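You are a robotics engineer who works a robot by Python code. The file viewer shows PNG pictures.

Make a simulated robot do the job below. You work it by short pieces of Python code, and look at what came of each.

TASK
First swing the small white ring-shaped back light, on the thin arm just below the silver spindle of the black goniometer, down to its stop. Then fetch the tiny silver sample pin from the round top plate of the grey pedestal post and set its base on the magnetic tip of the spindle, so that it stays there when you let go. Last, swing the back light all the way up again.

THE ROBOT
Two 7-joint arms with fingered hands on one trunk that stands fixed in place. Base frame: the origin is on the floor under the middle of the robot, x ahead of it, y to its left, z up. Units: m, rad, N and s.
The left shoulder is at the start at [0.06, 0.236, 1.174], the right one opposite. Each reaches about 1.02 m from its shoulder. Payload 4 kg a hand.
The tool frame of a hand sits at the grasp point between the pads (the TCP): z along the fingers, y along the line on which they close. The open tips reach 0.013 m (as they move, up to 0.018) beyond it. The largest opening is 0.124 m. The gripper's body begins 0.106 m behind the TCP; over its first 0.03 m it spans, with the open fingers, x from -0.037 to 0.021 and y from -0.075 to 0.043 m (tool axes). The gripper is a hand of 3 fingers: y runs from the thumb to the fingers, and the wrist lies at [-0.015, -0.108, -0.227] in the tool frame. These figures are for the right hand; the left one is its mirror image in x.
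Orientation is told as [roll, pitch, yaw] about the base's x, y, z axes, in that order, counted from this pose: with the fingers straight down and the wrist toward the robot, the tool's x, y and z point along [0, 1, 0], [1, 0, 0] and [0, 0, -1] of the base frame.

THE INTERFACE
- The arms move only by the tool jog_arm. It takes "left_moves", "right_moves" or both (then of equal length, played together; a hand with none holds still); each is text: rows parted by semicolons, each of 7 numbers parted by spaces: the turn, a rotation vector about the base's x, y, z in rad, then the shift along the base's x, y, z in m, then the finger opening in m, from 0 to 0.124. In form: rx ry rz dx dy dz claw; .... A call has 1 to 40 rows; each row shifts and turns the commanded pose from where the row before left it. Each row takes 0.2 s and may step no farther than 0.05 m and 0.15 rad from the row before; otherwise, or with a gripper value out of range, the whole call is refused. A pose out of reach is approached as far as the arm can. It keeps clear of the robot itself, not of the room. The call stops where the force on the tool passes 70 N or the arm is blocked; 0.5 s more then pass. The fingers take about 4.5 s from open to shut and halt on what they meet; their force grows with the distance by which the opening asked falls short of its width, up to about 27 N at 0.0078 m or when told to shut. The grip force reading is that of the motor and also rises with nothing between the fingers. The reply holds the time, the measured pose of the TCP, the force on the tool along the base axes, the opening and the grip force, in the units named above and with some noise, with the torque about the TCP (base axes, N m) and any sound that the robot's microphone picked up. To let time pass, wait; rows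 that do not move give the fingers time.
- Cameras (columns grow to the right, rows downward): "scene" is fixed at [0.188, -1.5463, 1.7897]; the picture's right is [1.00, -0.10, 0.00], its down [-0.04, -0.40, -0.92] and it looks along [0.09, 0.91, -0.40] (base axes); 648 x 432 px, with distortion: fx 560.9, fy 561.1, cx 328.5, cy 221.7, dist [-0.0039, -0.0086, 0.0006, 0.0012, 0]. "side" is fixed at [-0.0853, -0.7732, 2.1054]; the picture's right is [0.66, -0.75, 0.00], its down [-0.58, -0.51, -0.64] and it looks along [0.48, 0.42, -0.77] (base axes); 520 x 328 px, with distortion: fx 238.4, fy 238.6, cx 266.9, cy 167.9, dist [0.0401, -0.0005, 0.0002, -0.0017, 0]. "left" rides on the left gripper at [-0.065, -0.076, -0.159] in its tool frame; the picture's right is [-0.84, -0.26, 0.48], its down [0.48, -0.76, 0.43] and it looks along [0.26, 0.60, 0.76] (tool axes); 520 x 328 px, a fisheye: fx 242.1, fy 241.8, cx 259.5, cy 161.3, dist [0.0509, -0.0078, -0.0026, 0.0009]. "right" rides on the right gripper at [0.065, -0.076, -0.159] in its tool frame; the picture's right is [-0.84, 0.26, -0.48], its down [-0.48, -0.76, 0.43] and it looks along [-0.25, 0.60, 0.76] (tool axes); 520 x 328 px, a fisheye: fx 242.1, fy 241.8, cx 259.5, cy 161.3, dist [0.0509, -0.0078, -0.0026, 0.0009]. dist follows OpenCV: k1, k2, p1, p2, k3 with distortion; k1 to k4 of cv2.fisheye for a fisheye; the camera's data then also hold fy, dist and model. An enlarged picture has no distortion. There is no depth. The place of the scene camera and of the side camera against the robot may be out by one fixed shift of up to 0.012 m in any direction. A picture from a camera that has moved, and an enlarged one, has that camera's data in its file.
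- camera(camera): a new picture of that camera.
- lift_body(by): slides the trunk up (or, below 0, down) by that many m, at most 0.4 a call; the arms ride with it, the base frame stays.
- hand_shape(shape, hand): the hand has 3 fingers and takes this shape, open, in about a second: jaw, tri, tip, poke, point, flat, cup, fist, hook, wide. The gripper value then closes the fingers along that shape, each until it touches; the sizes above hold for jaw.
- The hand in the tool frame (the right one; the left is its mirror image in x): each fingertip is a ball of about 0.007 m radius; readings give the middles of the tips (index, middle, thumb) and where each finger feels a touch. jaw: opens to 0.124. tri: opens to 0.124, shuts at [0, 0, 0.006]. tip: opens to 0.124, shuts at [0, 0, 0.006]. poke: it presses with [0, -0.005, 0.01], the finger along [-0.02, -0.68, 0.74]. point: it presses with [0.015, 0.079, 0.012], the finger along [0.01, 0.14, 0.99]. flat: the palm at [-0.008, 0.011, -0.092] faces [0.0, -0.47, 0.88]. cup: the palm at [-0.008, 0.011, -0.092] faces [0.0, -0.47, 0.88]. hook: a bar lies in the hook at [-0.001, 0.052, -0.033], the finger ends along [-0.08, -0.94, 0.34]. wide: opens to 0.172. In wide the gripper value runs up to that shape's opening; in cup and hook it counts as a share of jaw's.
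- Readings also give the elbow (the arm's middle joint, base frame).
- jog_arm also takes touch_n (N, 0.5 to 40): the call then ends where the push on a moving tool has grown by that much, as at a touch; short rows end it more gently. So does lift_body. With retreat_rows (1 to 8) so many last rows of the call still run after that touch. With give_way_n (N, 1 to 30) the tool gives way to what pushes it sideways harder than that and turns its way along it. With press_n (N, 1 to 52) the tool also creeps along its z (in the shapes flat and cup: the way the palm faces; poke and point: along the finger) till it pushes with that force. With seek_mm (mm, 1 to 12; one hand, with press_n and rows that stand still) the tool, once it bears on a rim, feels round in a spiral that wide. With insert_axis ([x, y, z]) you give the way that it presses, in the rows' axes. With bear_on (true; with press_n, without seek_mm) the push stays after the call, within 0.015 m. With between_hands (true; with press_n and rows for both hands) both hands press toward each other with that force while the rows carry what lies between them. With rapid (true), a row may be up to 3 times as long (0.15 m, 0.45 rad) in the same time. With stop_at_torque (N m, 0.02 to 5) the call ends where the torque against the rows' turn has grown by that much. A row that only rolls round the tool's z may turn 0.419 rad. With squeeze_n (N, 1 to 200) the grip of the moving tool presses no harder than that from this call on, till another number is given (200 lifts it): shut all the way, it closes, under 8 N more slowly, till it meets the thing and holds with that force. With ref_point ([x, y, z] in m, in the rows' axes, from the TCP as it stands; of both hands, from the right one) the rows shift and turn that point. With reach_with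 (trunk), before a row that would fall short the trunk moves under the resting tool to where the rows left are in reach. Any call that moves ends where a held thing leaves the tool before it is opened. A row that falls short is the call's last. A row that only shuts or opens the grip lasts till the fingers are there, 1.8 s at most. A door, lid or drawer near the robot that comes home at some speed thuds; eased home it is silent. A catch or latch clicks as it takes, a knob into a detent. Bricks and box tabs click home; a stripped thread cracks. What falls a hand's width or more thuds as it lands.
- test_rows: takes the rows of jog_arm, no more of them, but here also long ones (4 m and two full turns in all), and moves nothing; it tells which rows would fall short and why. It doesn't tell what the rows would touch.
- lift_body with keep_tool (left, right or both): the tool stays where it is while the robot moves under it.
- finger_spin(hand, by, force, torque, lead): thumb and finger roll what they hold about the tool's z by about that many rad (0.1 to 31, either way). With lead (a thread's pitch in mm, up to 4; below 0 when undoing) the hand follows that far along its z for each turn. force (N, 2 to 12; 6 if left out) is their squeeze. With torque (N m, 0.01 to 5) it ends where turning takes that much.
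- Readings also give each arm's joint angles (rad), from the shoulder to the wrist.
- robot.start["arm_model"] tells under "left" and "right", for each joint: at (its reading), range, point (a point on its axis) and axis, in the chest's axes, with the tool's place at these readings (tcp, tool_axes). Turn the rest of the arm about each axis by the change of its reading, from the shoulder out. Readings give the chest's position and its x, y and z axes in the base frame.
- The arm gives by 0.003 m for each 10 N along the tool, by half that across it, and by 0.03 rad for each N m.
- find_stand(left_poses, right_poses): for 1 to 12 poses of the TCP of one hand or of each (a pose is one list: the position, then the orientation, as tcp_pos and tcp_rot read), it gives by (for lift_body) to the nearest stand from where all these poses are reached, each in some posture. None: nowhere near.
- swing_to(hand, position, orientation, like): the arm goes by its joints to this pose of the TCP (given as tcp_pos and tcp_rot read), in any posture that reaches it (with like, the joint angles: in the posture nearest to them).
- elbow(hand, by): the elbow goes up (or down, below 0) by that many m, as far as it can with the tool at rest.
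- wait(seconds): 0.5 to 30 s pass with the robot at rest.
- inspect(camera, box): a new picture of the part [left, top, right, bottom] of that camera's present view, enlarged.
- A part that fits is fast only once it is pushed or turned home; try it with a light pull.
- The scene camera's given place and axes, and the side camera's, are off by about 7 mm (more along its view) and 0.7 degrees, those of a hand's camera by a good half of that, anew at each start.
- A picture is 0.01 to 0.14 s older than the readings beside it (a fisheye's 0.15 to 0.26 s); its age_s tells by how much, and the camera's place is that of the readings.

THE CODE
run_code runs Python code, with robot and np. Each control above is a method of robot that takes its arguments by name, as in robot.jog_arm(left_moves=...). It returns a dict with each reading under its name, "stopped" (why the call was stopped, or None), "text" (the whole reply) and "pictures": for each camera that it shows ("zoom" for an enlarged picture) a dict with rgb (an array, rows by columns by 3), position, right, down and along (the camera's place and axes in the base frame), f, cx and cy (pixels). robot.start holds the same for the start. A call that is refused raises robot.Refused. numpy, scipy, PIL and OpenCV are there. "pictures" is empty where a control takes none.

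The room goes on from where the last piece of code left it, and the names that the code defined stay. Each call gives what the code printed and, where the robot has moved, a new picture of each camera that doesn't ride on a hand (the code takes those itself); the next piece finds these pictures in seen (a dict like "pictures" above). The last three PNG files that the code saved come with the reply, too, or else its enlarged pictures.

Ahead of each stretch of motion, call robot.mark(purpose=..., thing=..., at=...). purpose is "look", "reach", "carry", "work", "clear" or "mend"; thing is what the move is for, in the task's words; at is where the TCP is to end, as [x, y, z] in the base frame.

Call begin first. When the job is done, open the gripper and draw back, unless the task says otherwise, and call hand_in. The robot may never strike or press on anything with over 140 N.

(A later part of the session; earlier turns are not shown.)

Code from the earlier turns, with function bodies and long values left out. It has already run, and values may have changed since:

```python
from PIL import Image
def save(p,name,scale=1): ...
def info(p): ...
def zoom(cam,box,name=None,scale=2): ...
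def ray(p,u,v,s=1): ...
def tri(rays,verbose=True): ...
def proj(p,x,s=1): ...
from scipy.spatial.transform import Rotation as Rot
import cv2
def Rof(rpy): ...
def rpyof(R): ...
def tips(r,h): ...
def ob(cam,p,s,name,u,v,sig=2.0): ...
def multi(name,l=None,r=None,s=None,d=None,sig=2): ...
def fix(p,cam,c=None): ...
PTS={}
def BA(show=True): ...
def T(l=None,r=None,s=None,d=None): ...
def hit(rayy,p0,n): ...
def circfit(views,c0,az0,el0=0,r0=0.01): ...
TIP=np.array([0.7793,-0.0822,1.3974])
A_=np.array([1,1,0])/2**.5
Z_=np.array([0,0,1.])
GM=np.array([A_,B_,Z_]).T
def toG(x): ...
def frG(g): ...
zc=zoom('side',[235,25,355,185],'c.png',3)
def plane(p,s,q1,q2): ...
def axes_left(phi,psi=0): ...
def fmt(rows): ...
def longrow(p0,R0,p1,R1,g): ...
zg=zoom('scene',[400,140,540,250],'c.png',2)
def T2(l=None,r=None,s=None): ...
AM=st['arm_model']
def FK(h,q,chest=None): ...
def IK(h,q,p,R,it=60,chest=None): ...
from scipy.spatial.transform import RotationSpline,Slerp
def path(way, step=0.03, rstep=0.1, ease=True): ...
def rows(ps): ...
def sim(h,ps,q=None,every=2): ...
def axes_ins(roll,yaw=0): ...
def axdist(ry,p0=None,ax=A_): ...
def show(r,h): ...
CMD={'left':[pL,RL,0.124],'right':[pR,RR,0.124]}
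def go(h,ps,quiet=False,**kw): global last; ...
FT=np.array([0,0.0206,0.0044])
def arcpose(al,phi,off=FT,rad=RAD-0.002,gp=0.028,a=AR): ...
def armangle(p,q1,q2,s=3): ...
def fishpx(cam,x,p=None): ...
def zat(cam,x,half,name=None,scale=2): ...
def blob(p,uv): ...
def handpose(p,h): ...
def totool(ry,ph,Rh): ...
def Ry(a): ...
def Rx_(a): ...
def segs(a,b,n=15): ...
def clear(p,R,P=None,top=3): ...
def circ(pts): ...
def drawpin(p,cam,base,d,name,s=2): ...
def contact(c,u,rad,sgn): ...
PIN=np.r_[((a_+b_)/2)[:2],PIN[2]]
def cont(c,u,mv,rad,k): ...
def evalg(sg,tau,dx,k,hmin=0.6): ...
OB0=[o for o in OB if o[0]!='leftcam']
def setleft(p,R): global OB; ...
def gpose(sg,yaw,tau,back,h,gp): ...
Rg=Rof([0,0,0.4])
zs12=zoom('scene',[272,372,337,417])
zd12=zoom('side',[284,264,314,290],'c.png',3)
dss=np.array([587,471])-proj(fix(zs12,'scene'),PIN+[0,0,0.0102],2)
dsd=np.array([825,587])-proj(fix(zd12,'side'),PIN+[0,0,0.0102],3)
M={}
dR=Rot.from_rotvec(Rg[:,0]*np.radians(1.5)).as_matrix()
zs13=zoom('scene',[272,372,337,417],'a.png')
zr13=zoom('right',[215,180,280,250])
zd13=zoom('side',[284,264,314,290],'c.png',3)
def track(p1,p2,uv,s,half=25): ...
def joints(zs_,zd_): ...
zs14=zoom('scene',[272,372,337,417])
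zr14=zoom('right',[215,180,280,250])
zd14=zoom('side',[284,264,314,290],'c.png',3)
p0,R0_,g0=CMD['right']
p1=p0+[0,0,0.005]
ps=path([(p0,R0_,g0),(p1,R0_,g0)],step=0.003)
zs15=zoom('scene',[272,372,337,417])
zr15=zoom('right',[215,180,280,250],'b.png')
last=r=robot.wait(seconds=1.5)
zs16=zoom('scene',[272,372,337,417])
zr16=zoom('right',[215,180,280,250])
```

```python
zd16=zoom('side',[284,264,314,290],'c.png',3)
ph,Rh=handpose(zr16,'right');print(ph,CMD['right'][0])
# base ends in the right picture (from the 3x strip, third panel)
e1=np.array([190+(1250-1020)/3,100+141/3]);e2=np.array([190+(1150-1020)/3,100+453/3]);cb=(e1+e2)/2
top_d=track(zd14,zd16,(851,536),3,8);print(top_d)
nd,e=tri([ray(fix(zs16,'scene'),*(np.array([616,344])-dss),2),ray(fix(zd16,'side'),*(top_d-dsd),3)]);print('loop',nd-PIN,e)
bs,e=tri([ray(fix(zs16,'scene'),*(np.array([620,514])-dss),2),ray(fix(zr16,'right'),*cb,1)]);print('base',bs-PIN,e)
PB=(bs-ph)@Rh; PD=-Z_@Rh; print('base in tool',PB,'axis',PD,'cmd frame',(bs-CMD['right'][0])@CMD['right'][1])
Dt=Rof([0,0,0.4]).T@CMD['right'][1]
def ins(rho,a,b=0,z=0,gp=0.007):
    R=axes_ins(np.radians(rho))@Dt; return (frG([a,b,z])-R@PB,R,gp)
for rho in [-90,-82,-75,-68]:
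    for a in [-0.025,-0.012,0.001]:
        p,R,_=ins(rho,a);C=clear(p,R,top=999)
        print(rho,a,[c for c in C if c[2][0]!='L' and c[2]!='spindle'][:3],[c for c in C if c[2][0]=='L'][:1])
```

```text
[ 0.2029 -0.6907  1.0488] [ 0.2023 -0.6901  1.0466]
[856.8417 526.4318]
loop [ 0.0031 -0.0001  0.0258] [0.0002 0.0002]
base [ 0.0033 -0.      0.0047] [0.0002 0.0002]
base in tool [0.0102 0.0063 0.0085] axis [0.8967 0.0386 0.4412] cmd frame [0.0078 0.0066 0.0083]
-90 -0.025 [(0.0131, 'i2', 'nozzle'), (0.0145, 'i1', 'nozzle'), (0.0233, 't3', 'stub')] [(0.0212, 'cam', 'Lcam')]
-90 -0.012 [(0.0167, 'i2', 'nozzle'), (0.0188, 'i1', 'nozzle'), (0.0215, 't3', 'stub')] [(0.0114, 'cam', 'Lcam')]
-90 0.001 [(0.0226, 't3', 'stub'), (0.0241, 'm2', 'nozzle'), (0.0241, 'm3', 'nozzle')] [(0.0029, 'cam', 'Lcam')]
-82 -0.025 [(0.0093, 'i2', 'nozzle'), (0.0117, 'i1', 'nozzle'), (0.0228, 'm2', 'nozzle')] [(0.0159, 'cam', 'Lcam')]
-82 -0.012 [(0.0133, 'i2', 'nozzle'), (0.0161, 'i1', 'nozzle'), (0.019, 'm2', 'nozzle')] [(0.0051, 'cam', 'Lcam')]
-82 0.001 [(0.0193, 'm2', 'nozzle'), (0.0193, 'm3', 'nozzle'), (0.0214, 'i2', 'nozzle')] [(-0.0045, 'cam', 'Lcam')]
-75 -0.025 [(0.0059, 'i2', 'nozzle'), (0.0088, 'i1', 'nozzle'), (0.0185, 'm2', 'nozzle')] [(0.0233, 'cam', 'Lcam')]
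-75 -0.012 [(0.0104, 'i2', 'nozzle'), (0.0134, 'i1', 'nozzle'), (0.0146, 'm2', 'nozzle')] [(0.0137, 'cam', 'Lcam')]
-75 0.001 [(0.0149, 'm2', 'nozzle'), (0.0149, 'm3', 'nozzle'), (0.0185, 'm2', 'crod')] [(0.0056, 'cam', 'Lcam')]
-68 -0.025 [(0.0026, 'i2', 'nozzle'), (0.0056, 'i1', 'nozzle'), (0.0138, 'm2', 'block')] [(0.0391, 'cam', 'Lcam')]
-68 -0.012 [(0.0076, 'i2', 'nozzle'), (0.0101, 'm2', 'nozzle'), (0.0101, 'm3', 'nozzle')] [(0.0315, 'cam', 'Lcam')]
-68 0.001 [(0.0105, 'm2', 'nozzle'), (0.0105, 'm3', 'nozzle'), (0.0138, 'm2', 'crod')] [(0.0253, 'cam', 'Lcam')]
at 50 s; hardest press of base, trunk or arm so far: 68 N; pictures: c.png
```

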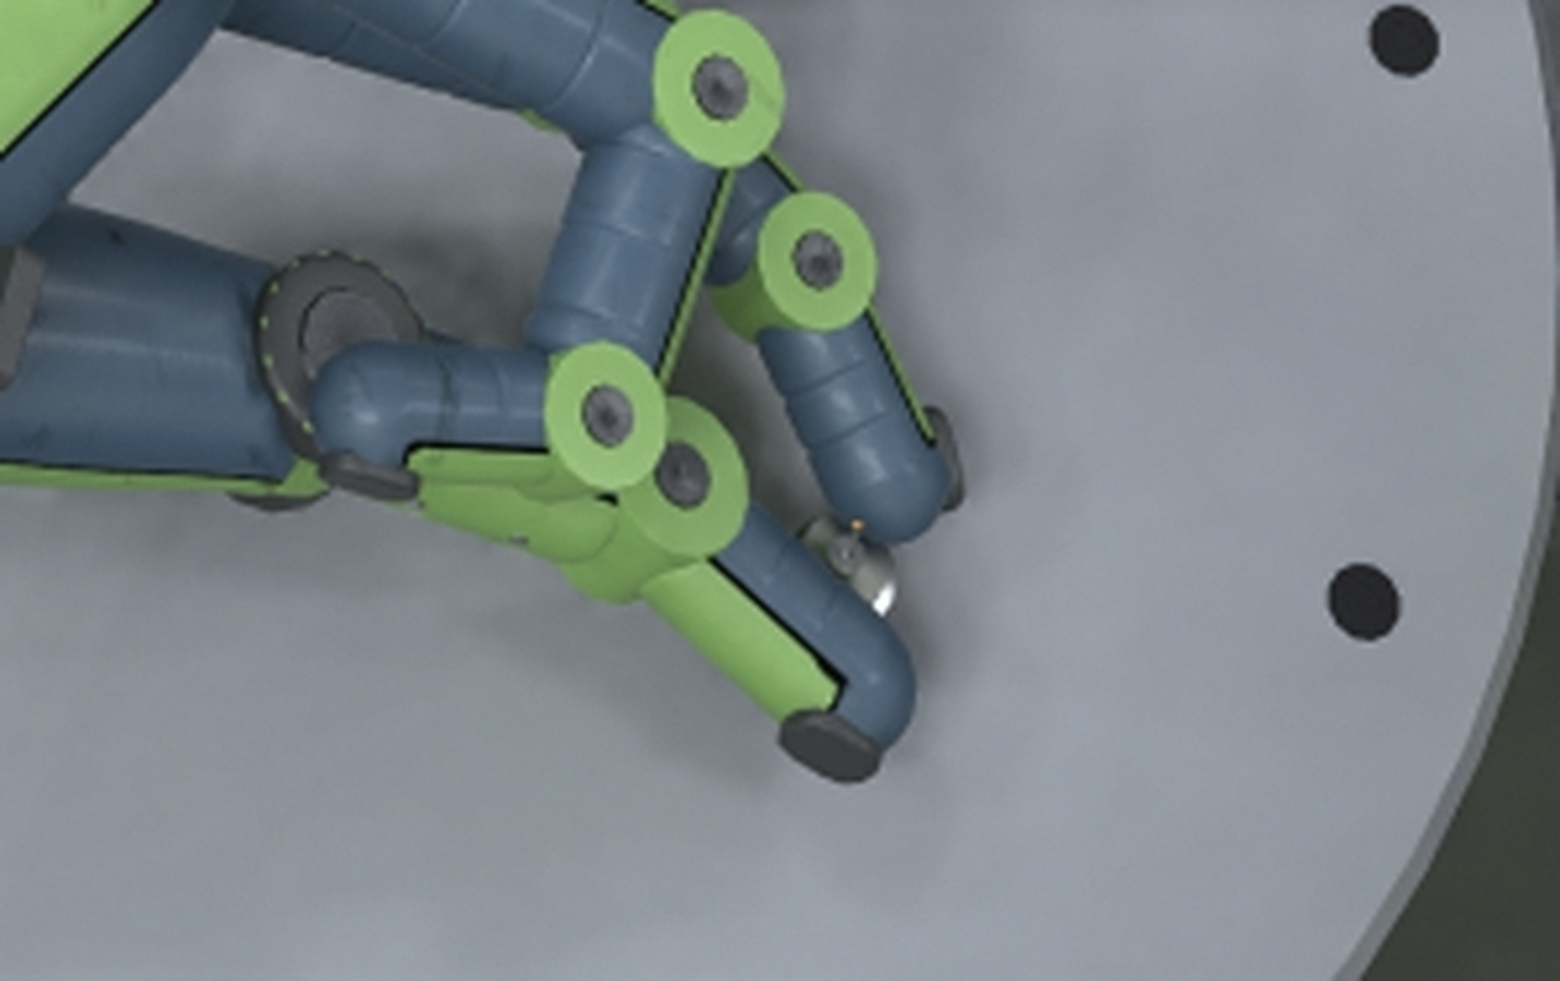

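```python
RHO=-76
ftG=toG(CMD['left'][0]+CMD['left'][1]@FT)
for phi,psi in [(20,0),(20,-8),(15,-5),(15,-10)]:
    Rl=axes_left(np.radians(phi),np.radians(psi)); pl2=frG(ftG+[0,0.004,0.004])-Rl@FT; setleft(pl2,Rl)
    print(phi,psi,[[c for c in clear(*ins(RHO,a,b)[:2],top=999) if c[2][0]=='L'][0] for a,b in [(0.001,0),(-0.012,0.03),(-0.03,0.07)]],'thumb',toG(pl2+Rl@[0,-0.0223,0.0083]))
    sim('left',path([tuple(CMD['left']),(pl2,Rl,0.028)]),every=99)
Rl=axes_left(np.radians(17),np.radians(-8)); pl2=frG(ftG+[0,0.004,0.004])-Rl@FT; setleft(pl2,Rl)
import time
q0=np.array(last['right_joint angles']); rg=np.array(AM['right']['range'])
def simq(ps,q):
    Q=[]
    for p,R,_ in ps:
        q,e=IK('right',q,p,R,it=8)
        if e>0.002: return None
        Q.append(q)
    return np.array(Q)
p0,R0_,_=CMD['right']; W3=ins(RHO,-0.045,0.075,0.006); W4=ins(RHO,-0.016,0.028)
def mk(x):
    Rm=Rot.from_rotvec(x[4:7]).as_matrix()@Slerp([0,1],Rot.from_matrix([R0_,W3[1]]))(x[3]).as_matrix()
    Ra=Slerp([0,1],Rot.from_matrix([R0_,Rm]))(0.08).as_matrix()
    return [(p0,R0_,0.007),(p0+[0.012,0.008,0.06],Ra,0.007),(x[:3],Rm,0.007),W3,W4]
rng=np.random.default_rng(0);res=[];t0=time.time()
while time.time()-t0<40:
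    x=np.r_[rng.uniform([0.4,-0.5,1.32,0.2],[0.6,-0.2,1.46,0.8]),rng.normal(0,0.25,3)]
    Q=simq(path(mk(x),step=0.03,ease=False),q0)
    if Q is None: continue
    mg=np.minimum(Q-rg[:,0],rg[:,1]-Q)[3:].min()
    res.append((np.abs(np.diff(Q,axis=0)).sum(),np.abs(np.diff(Q,axis=0)).max(),mg,x,Q[-1],FK('right',Q[-1])[2][3]))
print(len(res))
for o in sorted([o for o in res if o[5][1]<-0.2],key=lambda o:o[0]+10*o[1])[:8]: print(np.round(o[:3],2),np.round(o[3],2),np.round(o[4],2),np.round(o[5],2))
```

```text
20 0 [(0.0441, 'cam', 'Lcam'), (0.0458, 'cam', 'Lcam'), (0.06, 'cam', 'Lcam')] thumb [ 0.066   0.0583 -0.1359]
0 [-0.51  0.48 -0.35  1.21  1.46  0.58 -1.65] elb [0.255 0.262 1.302] wr [0.62  0.191 1.331] 0.0
5 [-0.39  0.46 -0.2   1.4   2.08  0.71 -2.31] elb [0.258 0.283 1.298] wr [0.619 0.193 1.262] 0.0
20 -8 [(0.0578, 'cam', 'Lcam'), (0.0605, 'cam', 'Lcam'), (0.0764, 'cam', 'Lcam')] thumb [ 0.0675  0.0582 -0.1359]
0 [-0.51  0.48 -0.35  1.21  1.46  0.58 -1.65] elb [0.255 0.262 1.302] wr [0.62  0.191 1.331] 0.0
6 [-0.33  0.52 -0.2   1.29  1.89  0.84 -2.09] elb [0.281 0.283 1.284] wr [0.647 0.215 1.262] 0.0
15 -5 [(0.0646, 'cam', 'Li3'), (0.0677, 'cam', 'Lcam'), (0.0839, 'cam', 'Lcam')] thumb [ 0.0666  0.0546 -0.1367]
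0 [-0.51  0.48 -0.35  1.21  1.46  0.58 -1.65] elb [0.255 0.262 1.302] wr [0.62  0.191 1.331] 0.0
6 [-0.33  0.51 -0.17  1.37  2.08  0.87 -2.3 ] elb [0.277 0.285 1.286] wr [0.639 0.204 1.239] 0.0
15 -10 [(0.0715, 'cam', 'Li3'), (0.0769, 'cam', 'Lcam'), (0.0934, 'cam', 'Lcam')] thumb [ 0.0673  0.0545 -0.1367]
0 [-0.51  0.48 -0.35  1.21  1.46  0.58 -1.65] elb [0.255 0.262 1.302] wr [0.62  0.191 1.331] 0.0
7 [-0.3   0.55 -0.17  1.29  1.98  0.94 -2.17] elb [0.292 0.284 1.276] wr [0.658 0.217 1.239] 0.0
1904
[10.02  0.14  0.32] [ 0.58 -0.48  1.32  0.36 -0.46  0.07 -0.12] [-0.41  0.42  0.36  1.45 -2.41  1.22  1.83] [ 0.23 -0.27  1.31]
[9.46 0.19 0.33] [ 0.5  -0.45  1.33  0.34 -0.52  0.34  0.01] [-0.28  0.44  0.55  1.45 -2.46  1.26  1.78] [ 0.25 -0.28  1.3 ]
[10.03  0.14  0.32] [ 0.57 -0.27  1.32  0.61 -0.69  0.49 -0.1 ] [-0.17  0.48  0.71  1.45 -2.51  1.3   1.72] [ 0.26 -0.29  1.29]
[9.86 0.16 0.34] [ 0.49 -0.49  1.33  0.38 -0.31  0.24 -0.19] [-0.21  0.47  0.66  1.45 -2.49  1.29  1.74] [ 0.26 -0.29  1.3 ]
[10.05  0.14  0.31] [ 0.55 -0.42  1.46  0.34 -0.64 -0.06 -0.15] [-0.26  0.45  0.58  1.45 -2.47  1.27  1.77] [ 0.25 -0.29  1.3 ]
[10.01  0.15  0.32] [ 0.53 -0.33  1.34  0.26 -0.33  0.07 -0.03] [-0.15  0.49  0.74  1.45 -2.52  1.31  1.72] [ 0.27 -0.3   1.29]
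[9.82 0.17 0.35] [ 0.57 -0.5   1.37  0.25 -0.07  0.02 -0.21] [-0.37  0.42  0.41  1.45 -2.42  1.23  1.82] [ 0.24 -0.27  1.31]
[10.11  0.14  0.33] [ 0.53 -0.49  1.42  0.21 -0.22 -0.18 -0.22] [-0.23  0.46  0.61  1.45 -2.48  1.28  1.76] [ 0.25 -0.29  1.3 ]
at 50 s; hardest press of base, trunk or arm so far: 68 N; pictures: none, as the robot has not moved
```

```python
x,e=tri([ray(fix(zg,'scene'),88,680,2),ray(fix(zc,'side'),690,908,3)]);print(x,toG(x),e)
OB0+= [('cables',(-0.42,0.04,-0.22),(-0.3,0.08,-0.25),0.09),('stage',(-0.25,-0.03,-0.08),(-0.38,-0.06,-0.11),0.045),('tubeL2',(-0.26,-0.04,-0.044),(-0.351,-0.041,-0.071),0.004)]
setleft(pl2,Rl)
res=[];t0=time.time()
while time.time()-t0<25:
    x=np.r_[rng.uniform([0.38,-0.5,1.33,0.2],[0.52,-0.25,1.46,0.7]),rng.normal([-0.2,0.1,0],0.2,3)]
    ps=path(mk(x),step=0.03,ease=False);Q=simq(ps,q0)
    if Q is None or FK('right',Q[-1])[2][3][1]>-0.22 or Q[-1][1]<0: continue
    res.append((np.abs(np.diff(Q,axis=0)).sum()+10*np.abs(np.diff(Q,axis=0)).max()+0.1*len(ps),x,ps,Q))
good=[]
for c,x,ps,Q in sorted(res,key=lambda o:o[0])[:40]:
    m=min(clear(p,R,FK('right',q)[2],1)[0] for (p,R,_),q in list(zip(ps,Q))[:-7])
    print(round(c,2),np.round(x,2),m)
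    if m[0]>0.045: good.append(x)
print(len(good))
```

```text
[ 0.4552 -0.3689  1.245 ] [-0.4319  0.0264 -0.1524] [0.0015 0.0015]
14.99 [ 0.5  -0.47  1.34  0.27 -0.49 -0.01 -0.14] (0.0073, 'i3', 'stage')
15.0 [ 0.5  -0.44  1.33  0.35 -0.34  0.18 -0.16] (0.0078, 'i2', 'stage')
15.07 [ 0.5  -0.43  1.34  0.24 -0.46  0.11 -0.17] (0.004, 'i3', 'stage')
15.09 [ 0.49 -0.49  1.39  0.27 -0.42  0.17 -0.14] (0.0543, 't1', 'bar')
15.12 [ 0.49 -0.46  1.38  0.54 -0.48  0.44 -0.29] (0.0495, 't1', 'bar')
15.13 [ 0.49 -0.46  1.35  0.31 -0.43  0.21 -0.  ] (0.032, 'i2', 'stage')
15.15 [ 0.51 -0.42  1.39  0.35 -0.35  0.11 -0.21] (0.0478, 't1', 'bar')
15.16 [ 0.49 -0.49  1.38  0.46 -0.29  0.25 -0.24] (0.049, 't1', 'bar')
15.18 [ 0.5  -0.49  1.38  0.27 -0.11 -0.08 -0.22] (0.0486, 't1', 'bar')
15.19 [ 0.51 -0.41  1.39  0.31 -0.4   0.09 -0.2 ] (0.0448, 'i3', 'stage')
15.2 [ 0.49 -0.46  1.35  0.43 -0.25  0.14 -0.34] (0.0322, 't1', 'stage')
15.23 [ 0.49 -0.43  1.37  0.3  -0.09  0.09 -0.27] (0.0458, 't1', 'bar')
15.23 [ 0.47 -0.43  1.33  0.21 -0.31  0.03 -0.37] (0.0151, 'i3', 'stage')
15.23 [ 0.45 -0.49  1.34  0.3  -0.09  0.17 -0.23] (0.0384, 'i1', 'stage')
15.29 [ 0.51 -0.42  1.34  0.43 -0.16  0.42 -0.19] (0.0136, 'i1', 'stage')
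15.3 [ 0.51 -0.39  1.34  0.37 -0.48  0.08 -0.07] (0.009, 'i2', 'stage')
15.3 [ 0.49 -0.43  1.34  0.37 -0.13  0.06 -0.35] (0.0235, 't1', 'stage')
15.31 [ 0.5  -0.45  1.4   0.49 -0.41  0.42 -0.26] (0.0523, 't1', 'bar')
15.33 [ 0.52 -0.4   1.41  0.25 -0.32 -0.24 -0.1 ] (0.0528, 't1', 'bar')
15.35 [ 0.46 -0.42  1.36  0.38 -0.57  0.06 -0.21] (0.0512, 'i2', 'stage')
15.35 [ 0.48 -0.48  1.4   0.62 -0.3   0.42 -0.37] (0.0574, 't1', 'bar')
15.38 [ 0.49 -0.47  1.38  0.31 -0.11  0.15 -0.13] (0.0483, 't1', 'bar')
15.38 [ 0.46 -0.48  1.39  0.3  -0.23  0.04 -0.22] (0.0605, 't1', 'bar')
15.43 [ 0.51 -0.43  1.34  0.29 -0.25  0.37 -0.32] (0.0069, 'i2', 'stage')
15.43 [ 0.47 -0.4   1.35  0.24 -0.16  0.22 -0.25] (0.0356, 'i2', 'stage')
15.44 [ 0.52 -0.43  1.39  0.26 -0.19  0.18 -0.26] (0.0492, 't1', 'bar')
15.46 [ 0.5  -0.43  1.39  0.42 -0.48  0.26  0.  ] (0.0518, 't1', 'bar')
15.46 [ 0.47 -0.43  1.37  0.37 -0.32  0.2  -0.1 ] (0.0514, 't1', 'bar')
15.47 [ 0.5  -0.47  1.34  0.51 -0.07  0.24 -0.22] (0.013, 't1', 'stage')
15.47 [ 0.5  -0.47  1.37  0.24 -0.12  0.24 -0.22] (0.0439, 't1', 'stage')
15.47 [ 0.51 -0.37  1.39  0.22 -0.34  0.14  0.03] (0.0445, 'i2', 'stage')
15.47 [ 0.51 -0.44  1.43  0.23 -0.41  0.12  0.  ] (0.0664, 't1', 'bar')
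15.47 [ 0.46 -0.49  1.41  0.27 -0.42  0.29 -0.12] (0.0678, 't1', 'bar')
15.48 [ 0.45 -0.48  1.39  0.33 -0.35  0.16 -0.15] (0.0623, 't1', 'bar')
15.49 [ 0.45 -0.43  1.43  0.31 -0.6   0.06 -0.12] (0.077, 't1', 'bar')
15.49 [ 0.52 -0.41  1.39  0.36 -0.25 -0.09 -0.15] (0.0435, 't1', 'bar')
15.51 [ 0.51 -0.4   1.39  0.31 -0.27  0.24 -0.08] (0.0532, 'i2', 'stage')
15.52 [ 0.47 -0.43  1.39  0.36 -0.26  0.13 -0.21] (0.0569, 't1', 'bar')
15.53 [ 0.51 -0.33  1.38  0.45 -0.4   0.35 -0.15] (0.0357, 'i2', 'stage')
15.53 [ 0.48 -0.45  1.44  0.21 -0.66 -0.19  0.12] (0.0773, 't1', 'bar')
22
at 50 s; hardest press of base, trunk or arm so far: 68 N; pictures: none, as the robot has not moved
```

```python
Rl=axes_left(np.radians(19),np.radians(-6)); pl2=frG(ftG+[-0.001,0.004,0.004])-Rl@FT; setleft(pl2,Rl)
robot.mark(purpose='clear',thing='back light',at=[float(v) for v in pl2])
r=go('left',path([tuple(CMD['left']),(pl2,Rl,0.028)],rstep=0.06))
x=np.array([0.47,-0.46,1.40,0.28,-0.38,0.15,-0.13])
fine=path(mk(x),step=0.003,rstep=0.009,ease=False)
k3=int(np.argmin([np.linalg.norm(p-W3[0]) for p,_,_ in fine]))-12
def pick(fine,i0,i1,n,ramp=4):
    w=np.minimum(1,np.minimum(np.arange(1,n+1),np.arange(n,0,-1))/(ramp+1));return [fine[int(round(i0+(i1-i0)*s))] for s in np.r_[0,np.cumsum(w)]/w.sum()]
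ps1=pick(fine,0,k3,40); ps2=pick(fine,k3,len(fine)-1,10,2)
q=sim('right',ps1,every=5);sim('right',ps2,q,every=5)
print(np.abs(np.array(rows(ps1))).max(0),min(clear(p,R,None,1)[0] for p,R,_ in ps1))
print(robot.test_rows(right_moves=fmt(rows(ps1)))['text'])
print(robot.test_rows(right_moves=fmt(rows(ps1[::2]+ps2[2::2]+[ins(RHO,-0.01),ins(RHO,0.002)])))['text'])
show(last,'right')
```

```text
t 52.6 stopped None
  tcp_pos [0.783, 0.0068, 1.2849]
  tcp_rot [-0.004, -1.228, -0.888]
  contact_force [0.4, -0.1, -0.2]
  moment [0.03, 0.0, 0.0]
  finger_gap 0.0295
  grip_force 0.0
  fingertips [[-0.0074, 0.0197, 0.005], [0.0095, 0.0204, 0.0048], [-0.0005, -0.0223, 0.0083]]
  joint angles [-0.353, 0.496, -0.202, 1.328, 1.943, 0.815, -2.15]
  elbow [0.2727, 0.2863, 1.2916]
  tipsG [[0.057, 0.0498, -0.0956], [0.0738, 0.048, -0.0949], [0.065, 0.0601, -0.1363]] chest [0.0013, -0.0005, 0.9541]
  + right_touch [[0.0025, 0.0101, 0.0039], None, [0.0015, 0.0026, 0.0031]]
  + left joints allow a turn about the tool's z of [1.222, -2.793]
  + hardest press of base, trunk or arm so far 68 N
  + stops so far 1
  err [-0.002   0.0011 -0.0002] [ 0.0079  0.0081 -0.0017]
0 [-0.23 -1.25 -0.67  2.33 -1.22  0.62 -1.11] elb [-0.292 -0.39   1.063] wr [ 0.031 -0.549  1.164] 0.0
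5 [-0.24 -1.15 -0.51  2.22 -1.12  0.68 -1.06] elb [-0.273 -0.397  1.103] wr [ 0.047 -0.535  1.237] 0.0
10 [-0.19 -0.88 -0.29  2.06 -1.12  0.71 -0.89] elb [-0.215 -0.394  1.197] wr [ 0.118 -0.485  1.341] 0.0
15 [-0.1  -0.61 -0.05  1.89 -1.18  0.76 -0.68] elb [-0.135 -0.375  1.274] wr [ 0.209 -0.41   1.415] 0.0
20 [-0.03 -0.39  0.23  1.72 -1.29  0.87 -0.38] elb [-0.056 -0.362  1.315] wr [ 0.283 -0.313  1.463] 0.0
25 [-0.03 -0.25  0.5   1.66 -1.48  0.96  0.16] elb [-0.004 -0.355  1.33 ] wr [ 0.307 -0.207  1.475] 0.0
30 [-0.08 -0.08  0.71  1.7  -1.84  1.11  0.91] elb [ 0.055 -0.348  1.338] wr [ 0.317 -0.103  1.441] 0.0
35 [-0.17  0.19  0.79  1.7  -2.23  1.35  1.51] elb [ 0.155 -0.326  1.332] wr [ 0.363 -0.019  1.381] 0.0
40 [-0.19  0.34  0.77  1.63 -2.4   1.41  1.68] elb [ 0.211 -0.307  1.318] wr [0.415 0.003 1.354] 0.0
0 [-0.19  0.34  0.77  1.63 -2.4   1.41  1.68] elb [ 0.211 -0.307  1.318] wr [0.415 0.003 1.354] 0.0
5 [-0.18  0.41  0.75  1.56 -2.46  1.38  1.72] elb [ 0.237 -0.3    1.307] wr [0.453 0.002 1.346] 0.0
10 [-0.17  0.48  0.72  1.45 -2.51  1.3   1.72] elb [ 0.263 -0.295  1.294] wr [ 0.5   -0.01   1.341] 0.0
[0.0741 0.073  0.0237 0.0183 0.0291 0.0255 0.007 ] (0.0621, 't1', 'stub')
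every row is in reach
right fingertips at the last pose, as now bent (base frame): [[0.659, -0.072, 1.418], [0.593, -0.056, 1.41], [0.657, -0.069, 1.396]]
every row is in reach
right fingertips at the last pose, as now bent (base frame): [[0.776, -0.091, 1.408], [0.709, -0.076, 1.399], [0.773, -0.088, 1.386]]
t 52.6 stopped None
  tcp_pos [0.2014, -0.6904, 1.0483]
  tcp_rot [-1.114, 0.039, 0.397]
  contact_force [-0.2, 0.5, -0.9]
  moment [-0.01, 0.02, -0.02]
  finger_gap 0.0057
  grip_force 0.5
  fingertips [[0.0, 0.0153, 0.0041], [-0.0085, -0.0082, -0.0592], [0.0011, -0.0059, 0.0071]]
  joint angles [-0.23, -1.248, -0.668, 2.323, -1.211, 0.62, -1.112]
  elbow [-0.2928, -0.3889, 1.0637]
  tipsG [[-0.826, -0.0306, -0.3515], [-0.8264, 0.0269, -0.3151], [-0.8465, -0.0246, -0.353]] chest [0.0013, -0.0005, 0.9541]
  + right_touch [[0.0025, 0.0101, 0.0039], None, [0.0015, 0.0026, 0.0031]]
  + left joints allow a turn about the tool's z of [1.222, -2.793]
  + hardest press of base, trunk or arm so far 68 N
  + stops so far 1
at 53 s; hardest press of base, trunk or arm so far: 68 N; pictures: scene, side
```

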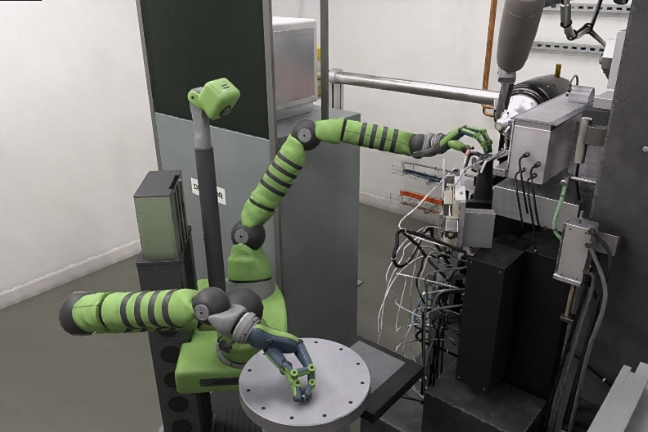

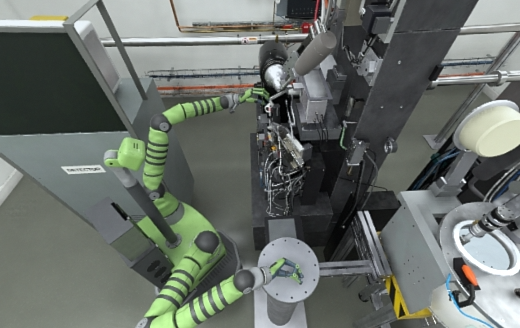

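```python
robot.mark(purpose='carry',thing='sample pin',at=[float(v) for v in ins(RHO,0)[0]])
r=go('right',ps1)
save(robot.camera(camera='right')['pictures']['right'],'a.png',2)
zr17=zoom('right',[215,180,280,250])
Image.fromarray(np.hstack([z['rgb'][100:350,190:360] for z in (zr16,zr17)]).astype(np.uint8)).resize((1020,750),Image.LANCZOS).save('b.png')
zd17=zoom('side',[215,65,305,125],'c.png',3)
```

```text
t 61.6 stopped None
  tcp_pos [0.6517, -0.0682, 1.4042]
  tcp_rot [0.174, -1.318, -0.513]
  contact_force [0.1, 0.0, 0.2]
  moment [-0.01, -0.06, 0.01]
  finger_gap 0.0057
  grip_force 0.5
  fingertips [[0.0, 0.0153, 0.0041], [-0.0085, -0.0082, -0.0592], [0.0011, -0.0059, 0.0071]]
  joint angles [-0.195, 0.333, 0.766, 1.63, -2.398, 1.407, 1.684]
  elbow [0.2085, -0.3071, 1.318]
  tipsG [[-0.0776, 0.0929, 0.0206], [-0.1136, 0.1501, 0.0131], [-0.0767, 0.0958, -0.0006]] chest [0.0017, 0.0002, 0.9552]
  + right_touch [[0.002, 0.0101, 0.0038], None, [0.0026, 0.0027, 0.0032]]
  + right joints allow a turn about the tool's z of [2.094, -1.222]
  + hardest press of base, trunk or arm so far 68 N
  + stops so far 1
  err [ 0.0004 -0.0009  0.0012] [ 0.0004 -0.0015 -0.0026]
at 62 s; hardest press of base, trunk or arm so far: 68 N; pictures: scene, side, a.png, b.png, c.png
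```

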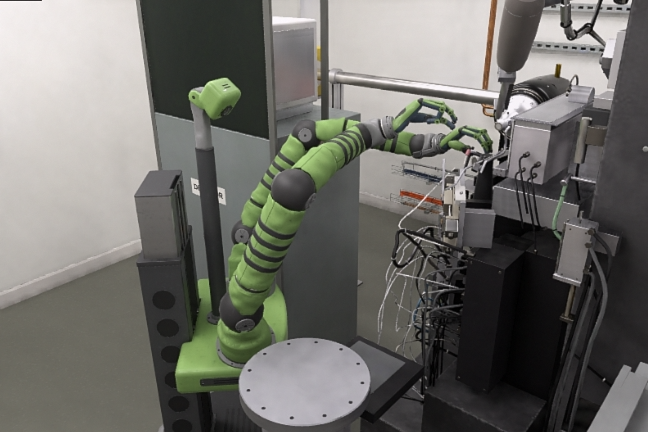

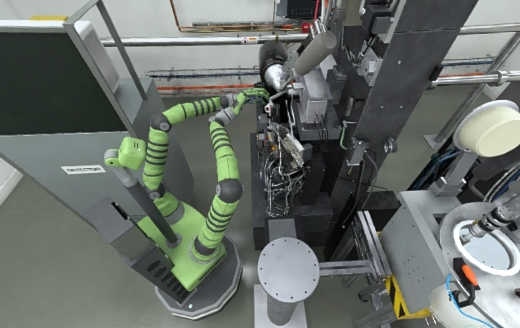

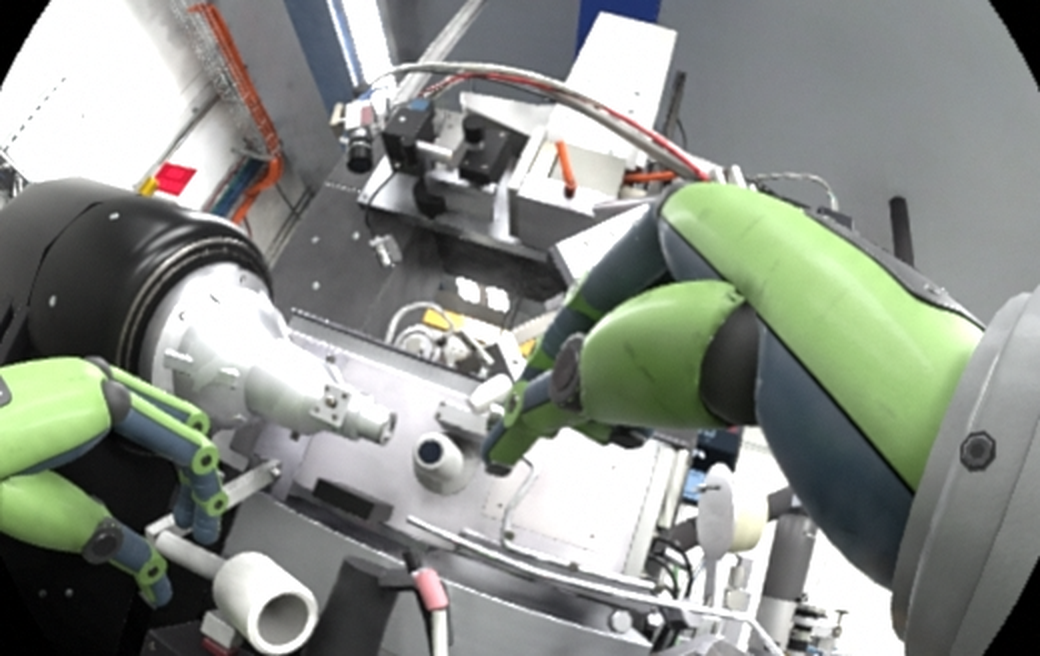

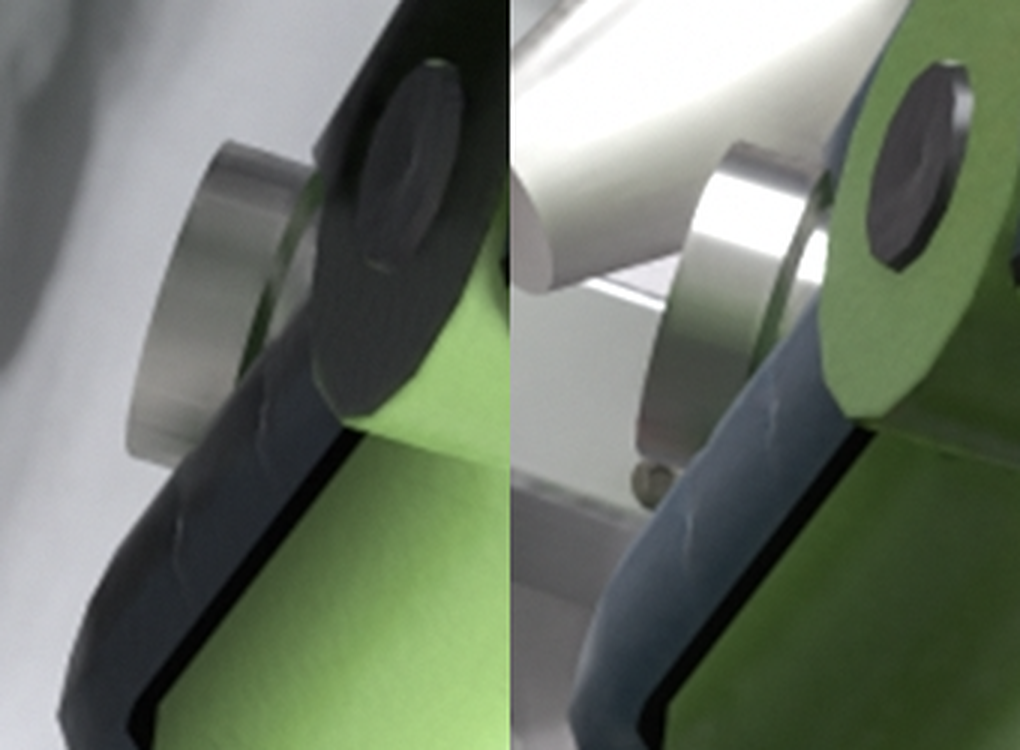

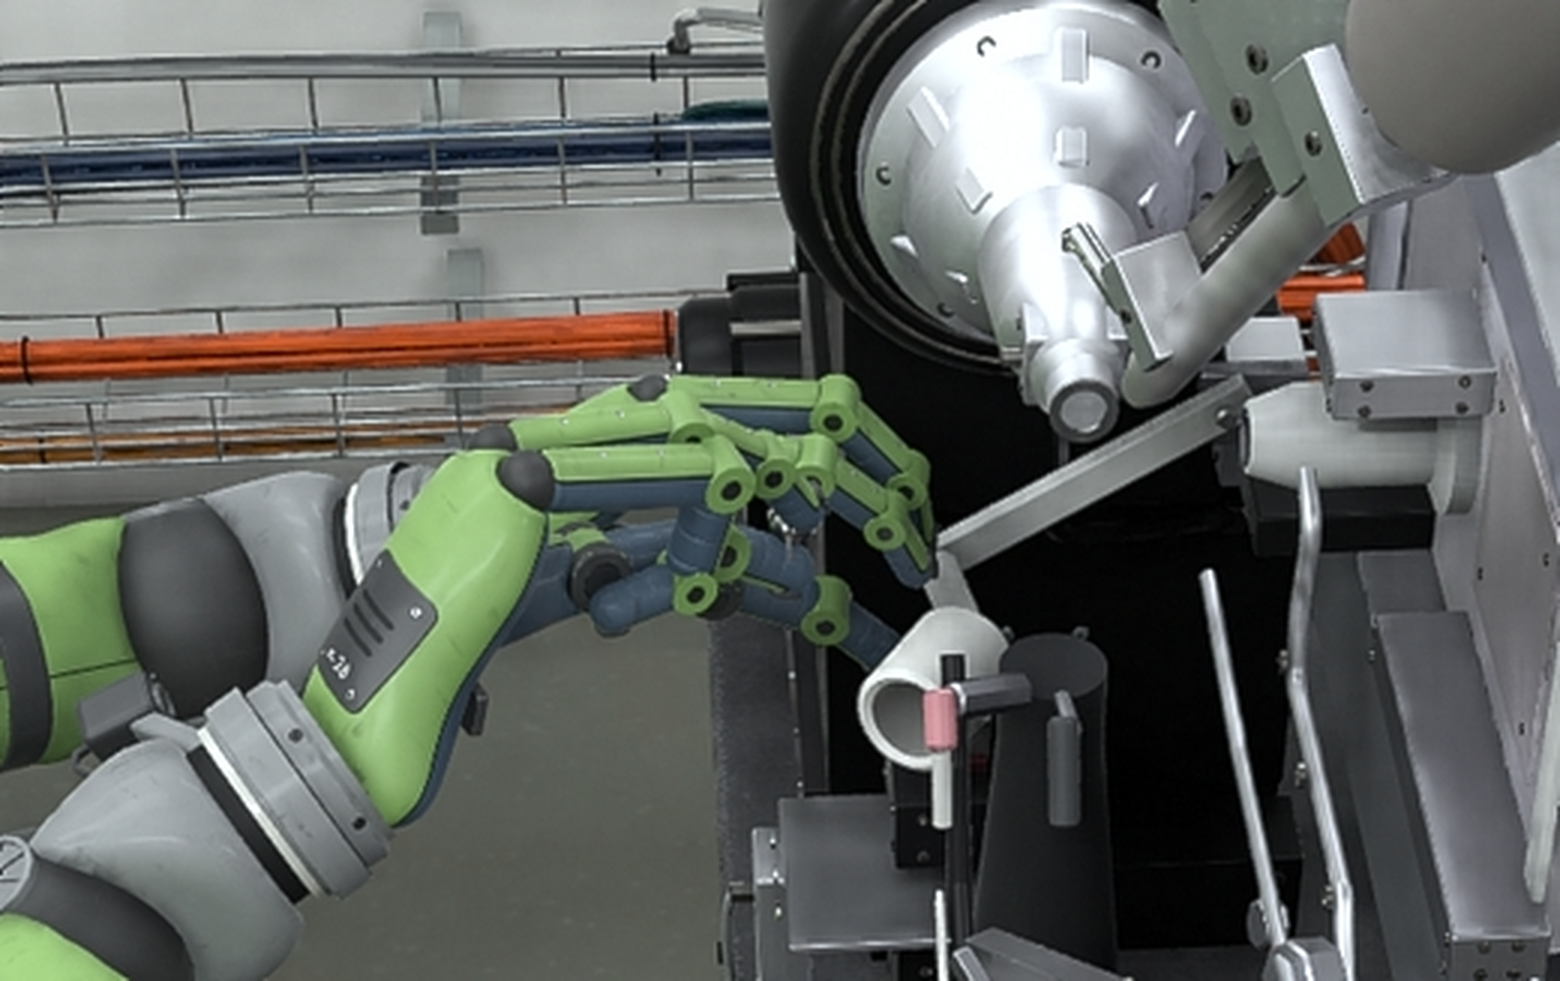

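```python
ph,Rh=handpose(zr17,'right'); base=ph+Rh@PB; print(toG(base),(Rh@PD)@GM,'cmd',toG(CMD['right'][0]+CMD['right'][1]@PB))
zl17=zat('left',base,28);drawpin(zl17,'left',base,-Rh@PD,'a.png')
zs17=zat('scene',base,25);drawpin(zs17,'scene',base,-Rh@PD,'b.png')
zl17b=zat('left',TIP,28);drawpin(zl17b,'left',PTS['tip'],-A_,'c.png')
```

```text
[-0.067   0.0958  0.0131] [ 0.9996 -0.0094 -0.0324] cmd [-0.0667  0.0965  0.01  ]
at 62 s; hardest press of base, trunk or arm so far: 68 N; pictures: a.png, b.png, c.png
```

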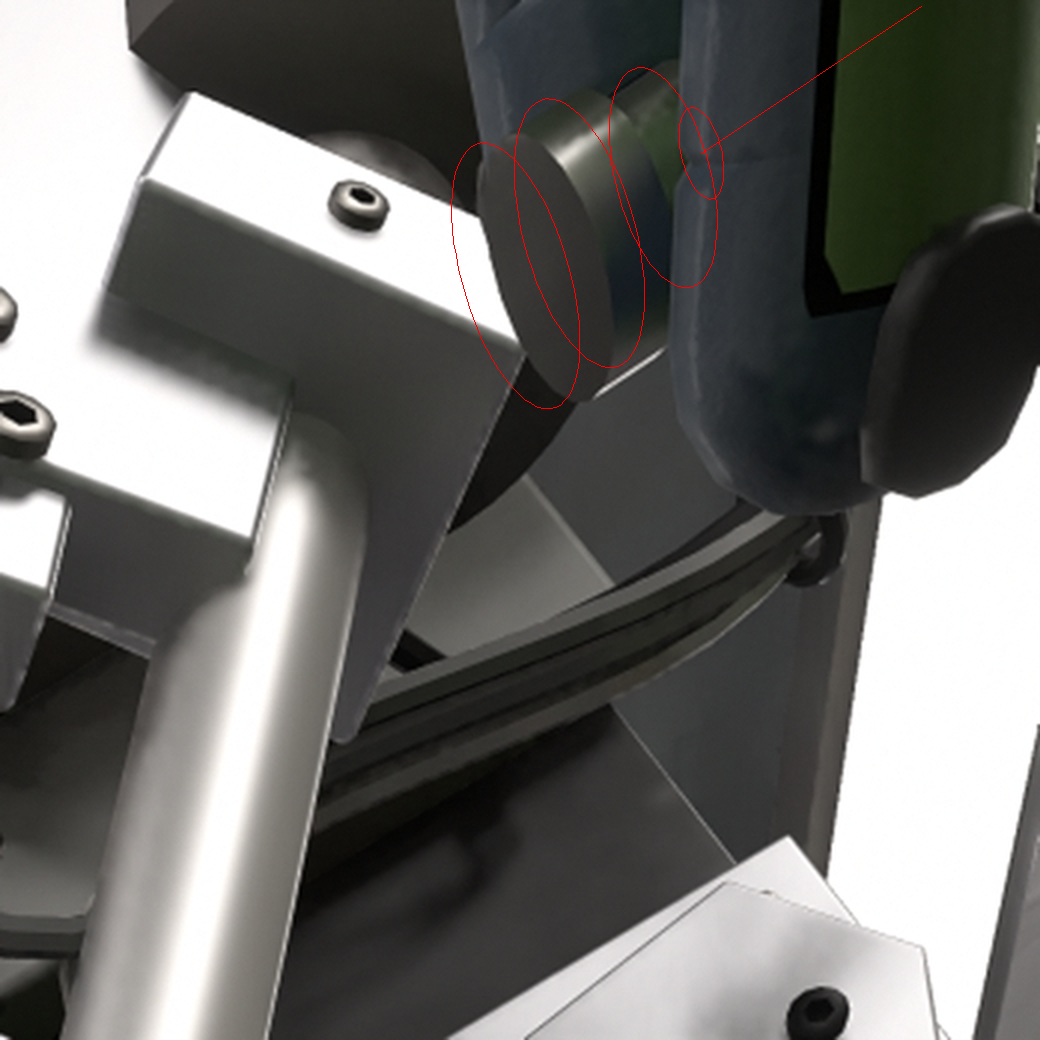

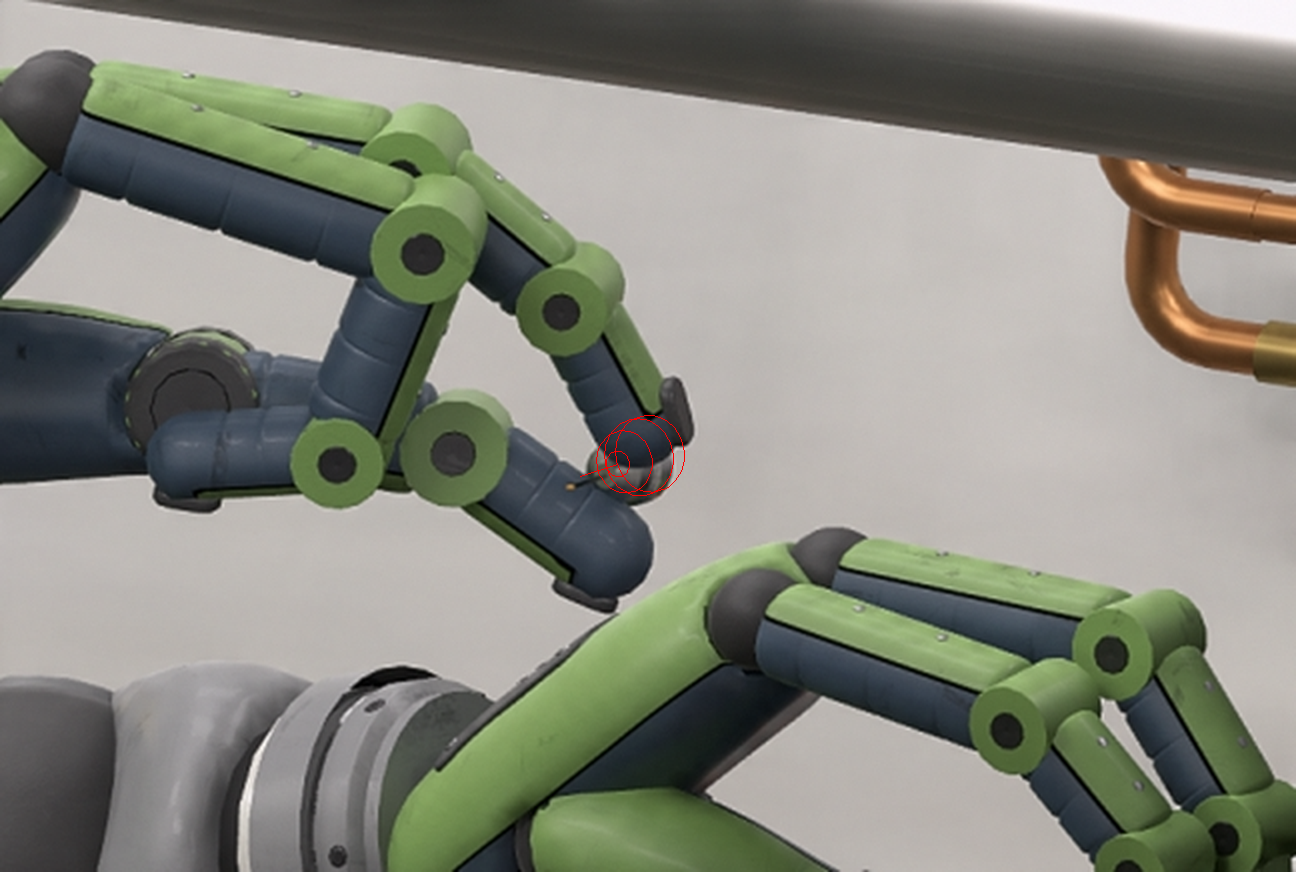

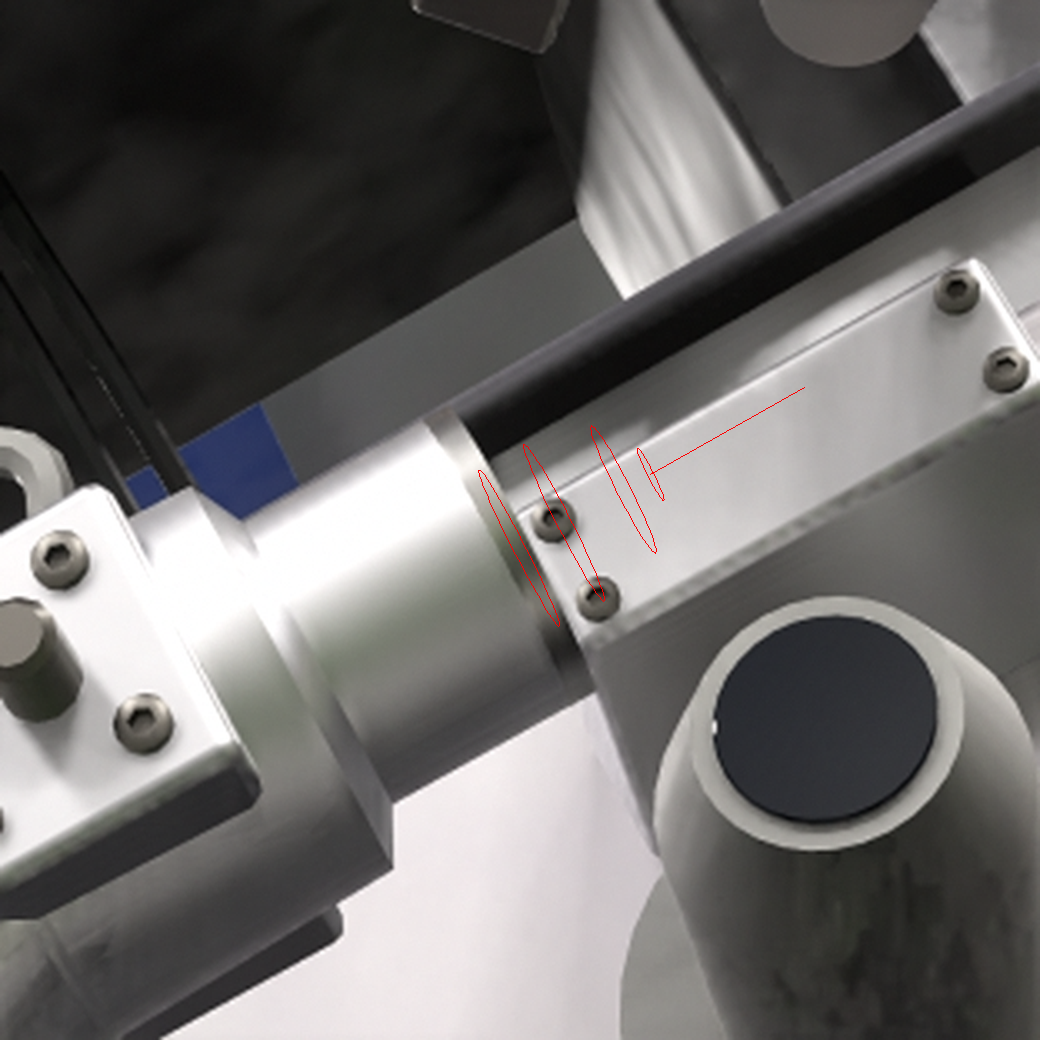

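```python
x,e=tri([ray(fix(zl17,'left'),541,268,2),ray(fix(zs17,'scene'),635,464,2)]); ERR=toG(x)-toG(CMD['right'][0]+CMD['right'][1]@PB); print(toG(x),e,ERR)
T0=toG(PTS['tip'])
def insc(a,b=0,z=0,gp=0.007): return ins(RHO,*(np.array([a,b,z])+T0-ERR),gp)
fine=path([tuple(CMD['right']),insc(-0.034,0.06,0.004),insc(-0.014,0.018),insc(-0.007)],step=0.001,rstep=0.005,ease=False)
ps=pick(fine,0,len(fine)-1,16,4)
print(np.array([toG(p+R@PB)+ERR for p,R,_ in ps])); print(min([c for c in clear(p,R,None,9) if c[2]!='spindle'][0] for p,R,_ in ps))
r=go('right',ps+[ps[-1]]*2)
zl18=zat('left',TIP,28,'a.png'); zr18=zoom('right',[205,170,275,240],'b.png'); zs18=zat('scene',TIP-A_*0.02,25,'c.png')
```

```text
[-0.0671  0.098   0.0111] [0.0002 0.0002] [-0.0004  0.0015  0.001 ]
[[-0.0671  0.098   0.0111]
 [-0.0657  0.0966  0.0108]
 [-0.0629  0.0938  0.0102]
 [-0.0588  0.0895  0.0094]
 [-0.0533  0.0838  0.0083]
 [-0.0467  0.0765  0.0069]
 [-0.0411  0.0697  0.0057]
 [-0.0353  0.0619  0.0045]
 [-0.0302  0.0535  0.0032]
 [-0.0255  0.0448  0.0021]
 [-0.0213  0.0358  0.0012]
 [-0.0178  0.0275  0.0006]
 [-0.0141  0.0183  0.0001]
 [-0.0112  0.0109  0.    ]
 [-0.0091  0.0053  0.0001]
 [-0.0076  0.0016  0.0001]
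 [-0.0069 -0.0003  0.0001]]
(0.0129, 'm2', 'nozzle')
t 65.3 stopped None
  tcp_pos [0.7632, -0.0932, 1.3921]
  tcp_rot [0.262, -1.321, -0.59]
  contact_force [-0.9, -0.6, 1.4]
  moment [0.06, -0.03, 0.03]
  finger_gap 0.0057
  grip_force 0.7
  fingertips [[0.0, 0.0153, 0.0041], [-0.0085, -0.0082, -0.0592], [0.0011, -0.0059, 0.0071]]
  joint angles [-0.162, 0.501, 0.684, 1.393, -2.527, 1.239, 1.726]
  elbow [0.2687, -0.2946, 1.2903]
  tipsG [[-0.0166, -0.0037, 0.0085], [-0.053, 0.0533, 0.0003], [-0.0154, -0.0006, -0.0126]] chest [0.002, 0.0002, 0.9552]
  + left_mean force [0.39, 0.44, -0.02]
  + right_mean force [0.26, 0.03, -0.28]
  + right_touch [[0.002, 0.0096, 0.0039], None, [0.0022, 0.0037, 0.0028]]
  + right joints allow a turn about the tool's z of [1.396, -1.047]
  + hardest press of base, trunk or arm so far 68 N
  + stops so far 1
  err [-0.0002  0.001   0.0004] [-0.0028  0.004  -0.0012]
at 65 s; hardest press of base, trunk or arm so far: 68 N; pictures: scene, side, a.png, b.png, c.png
```

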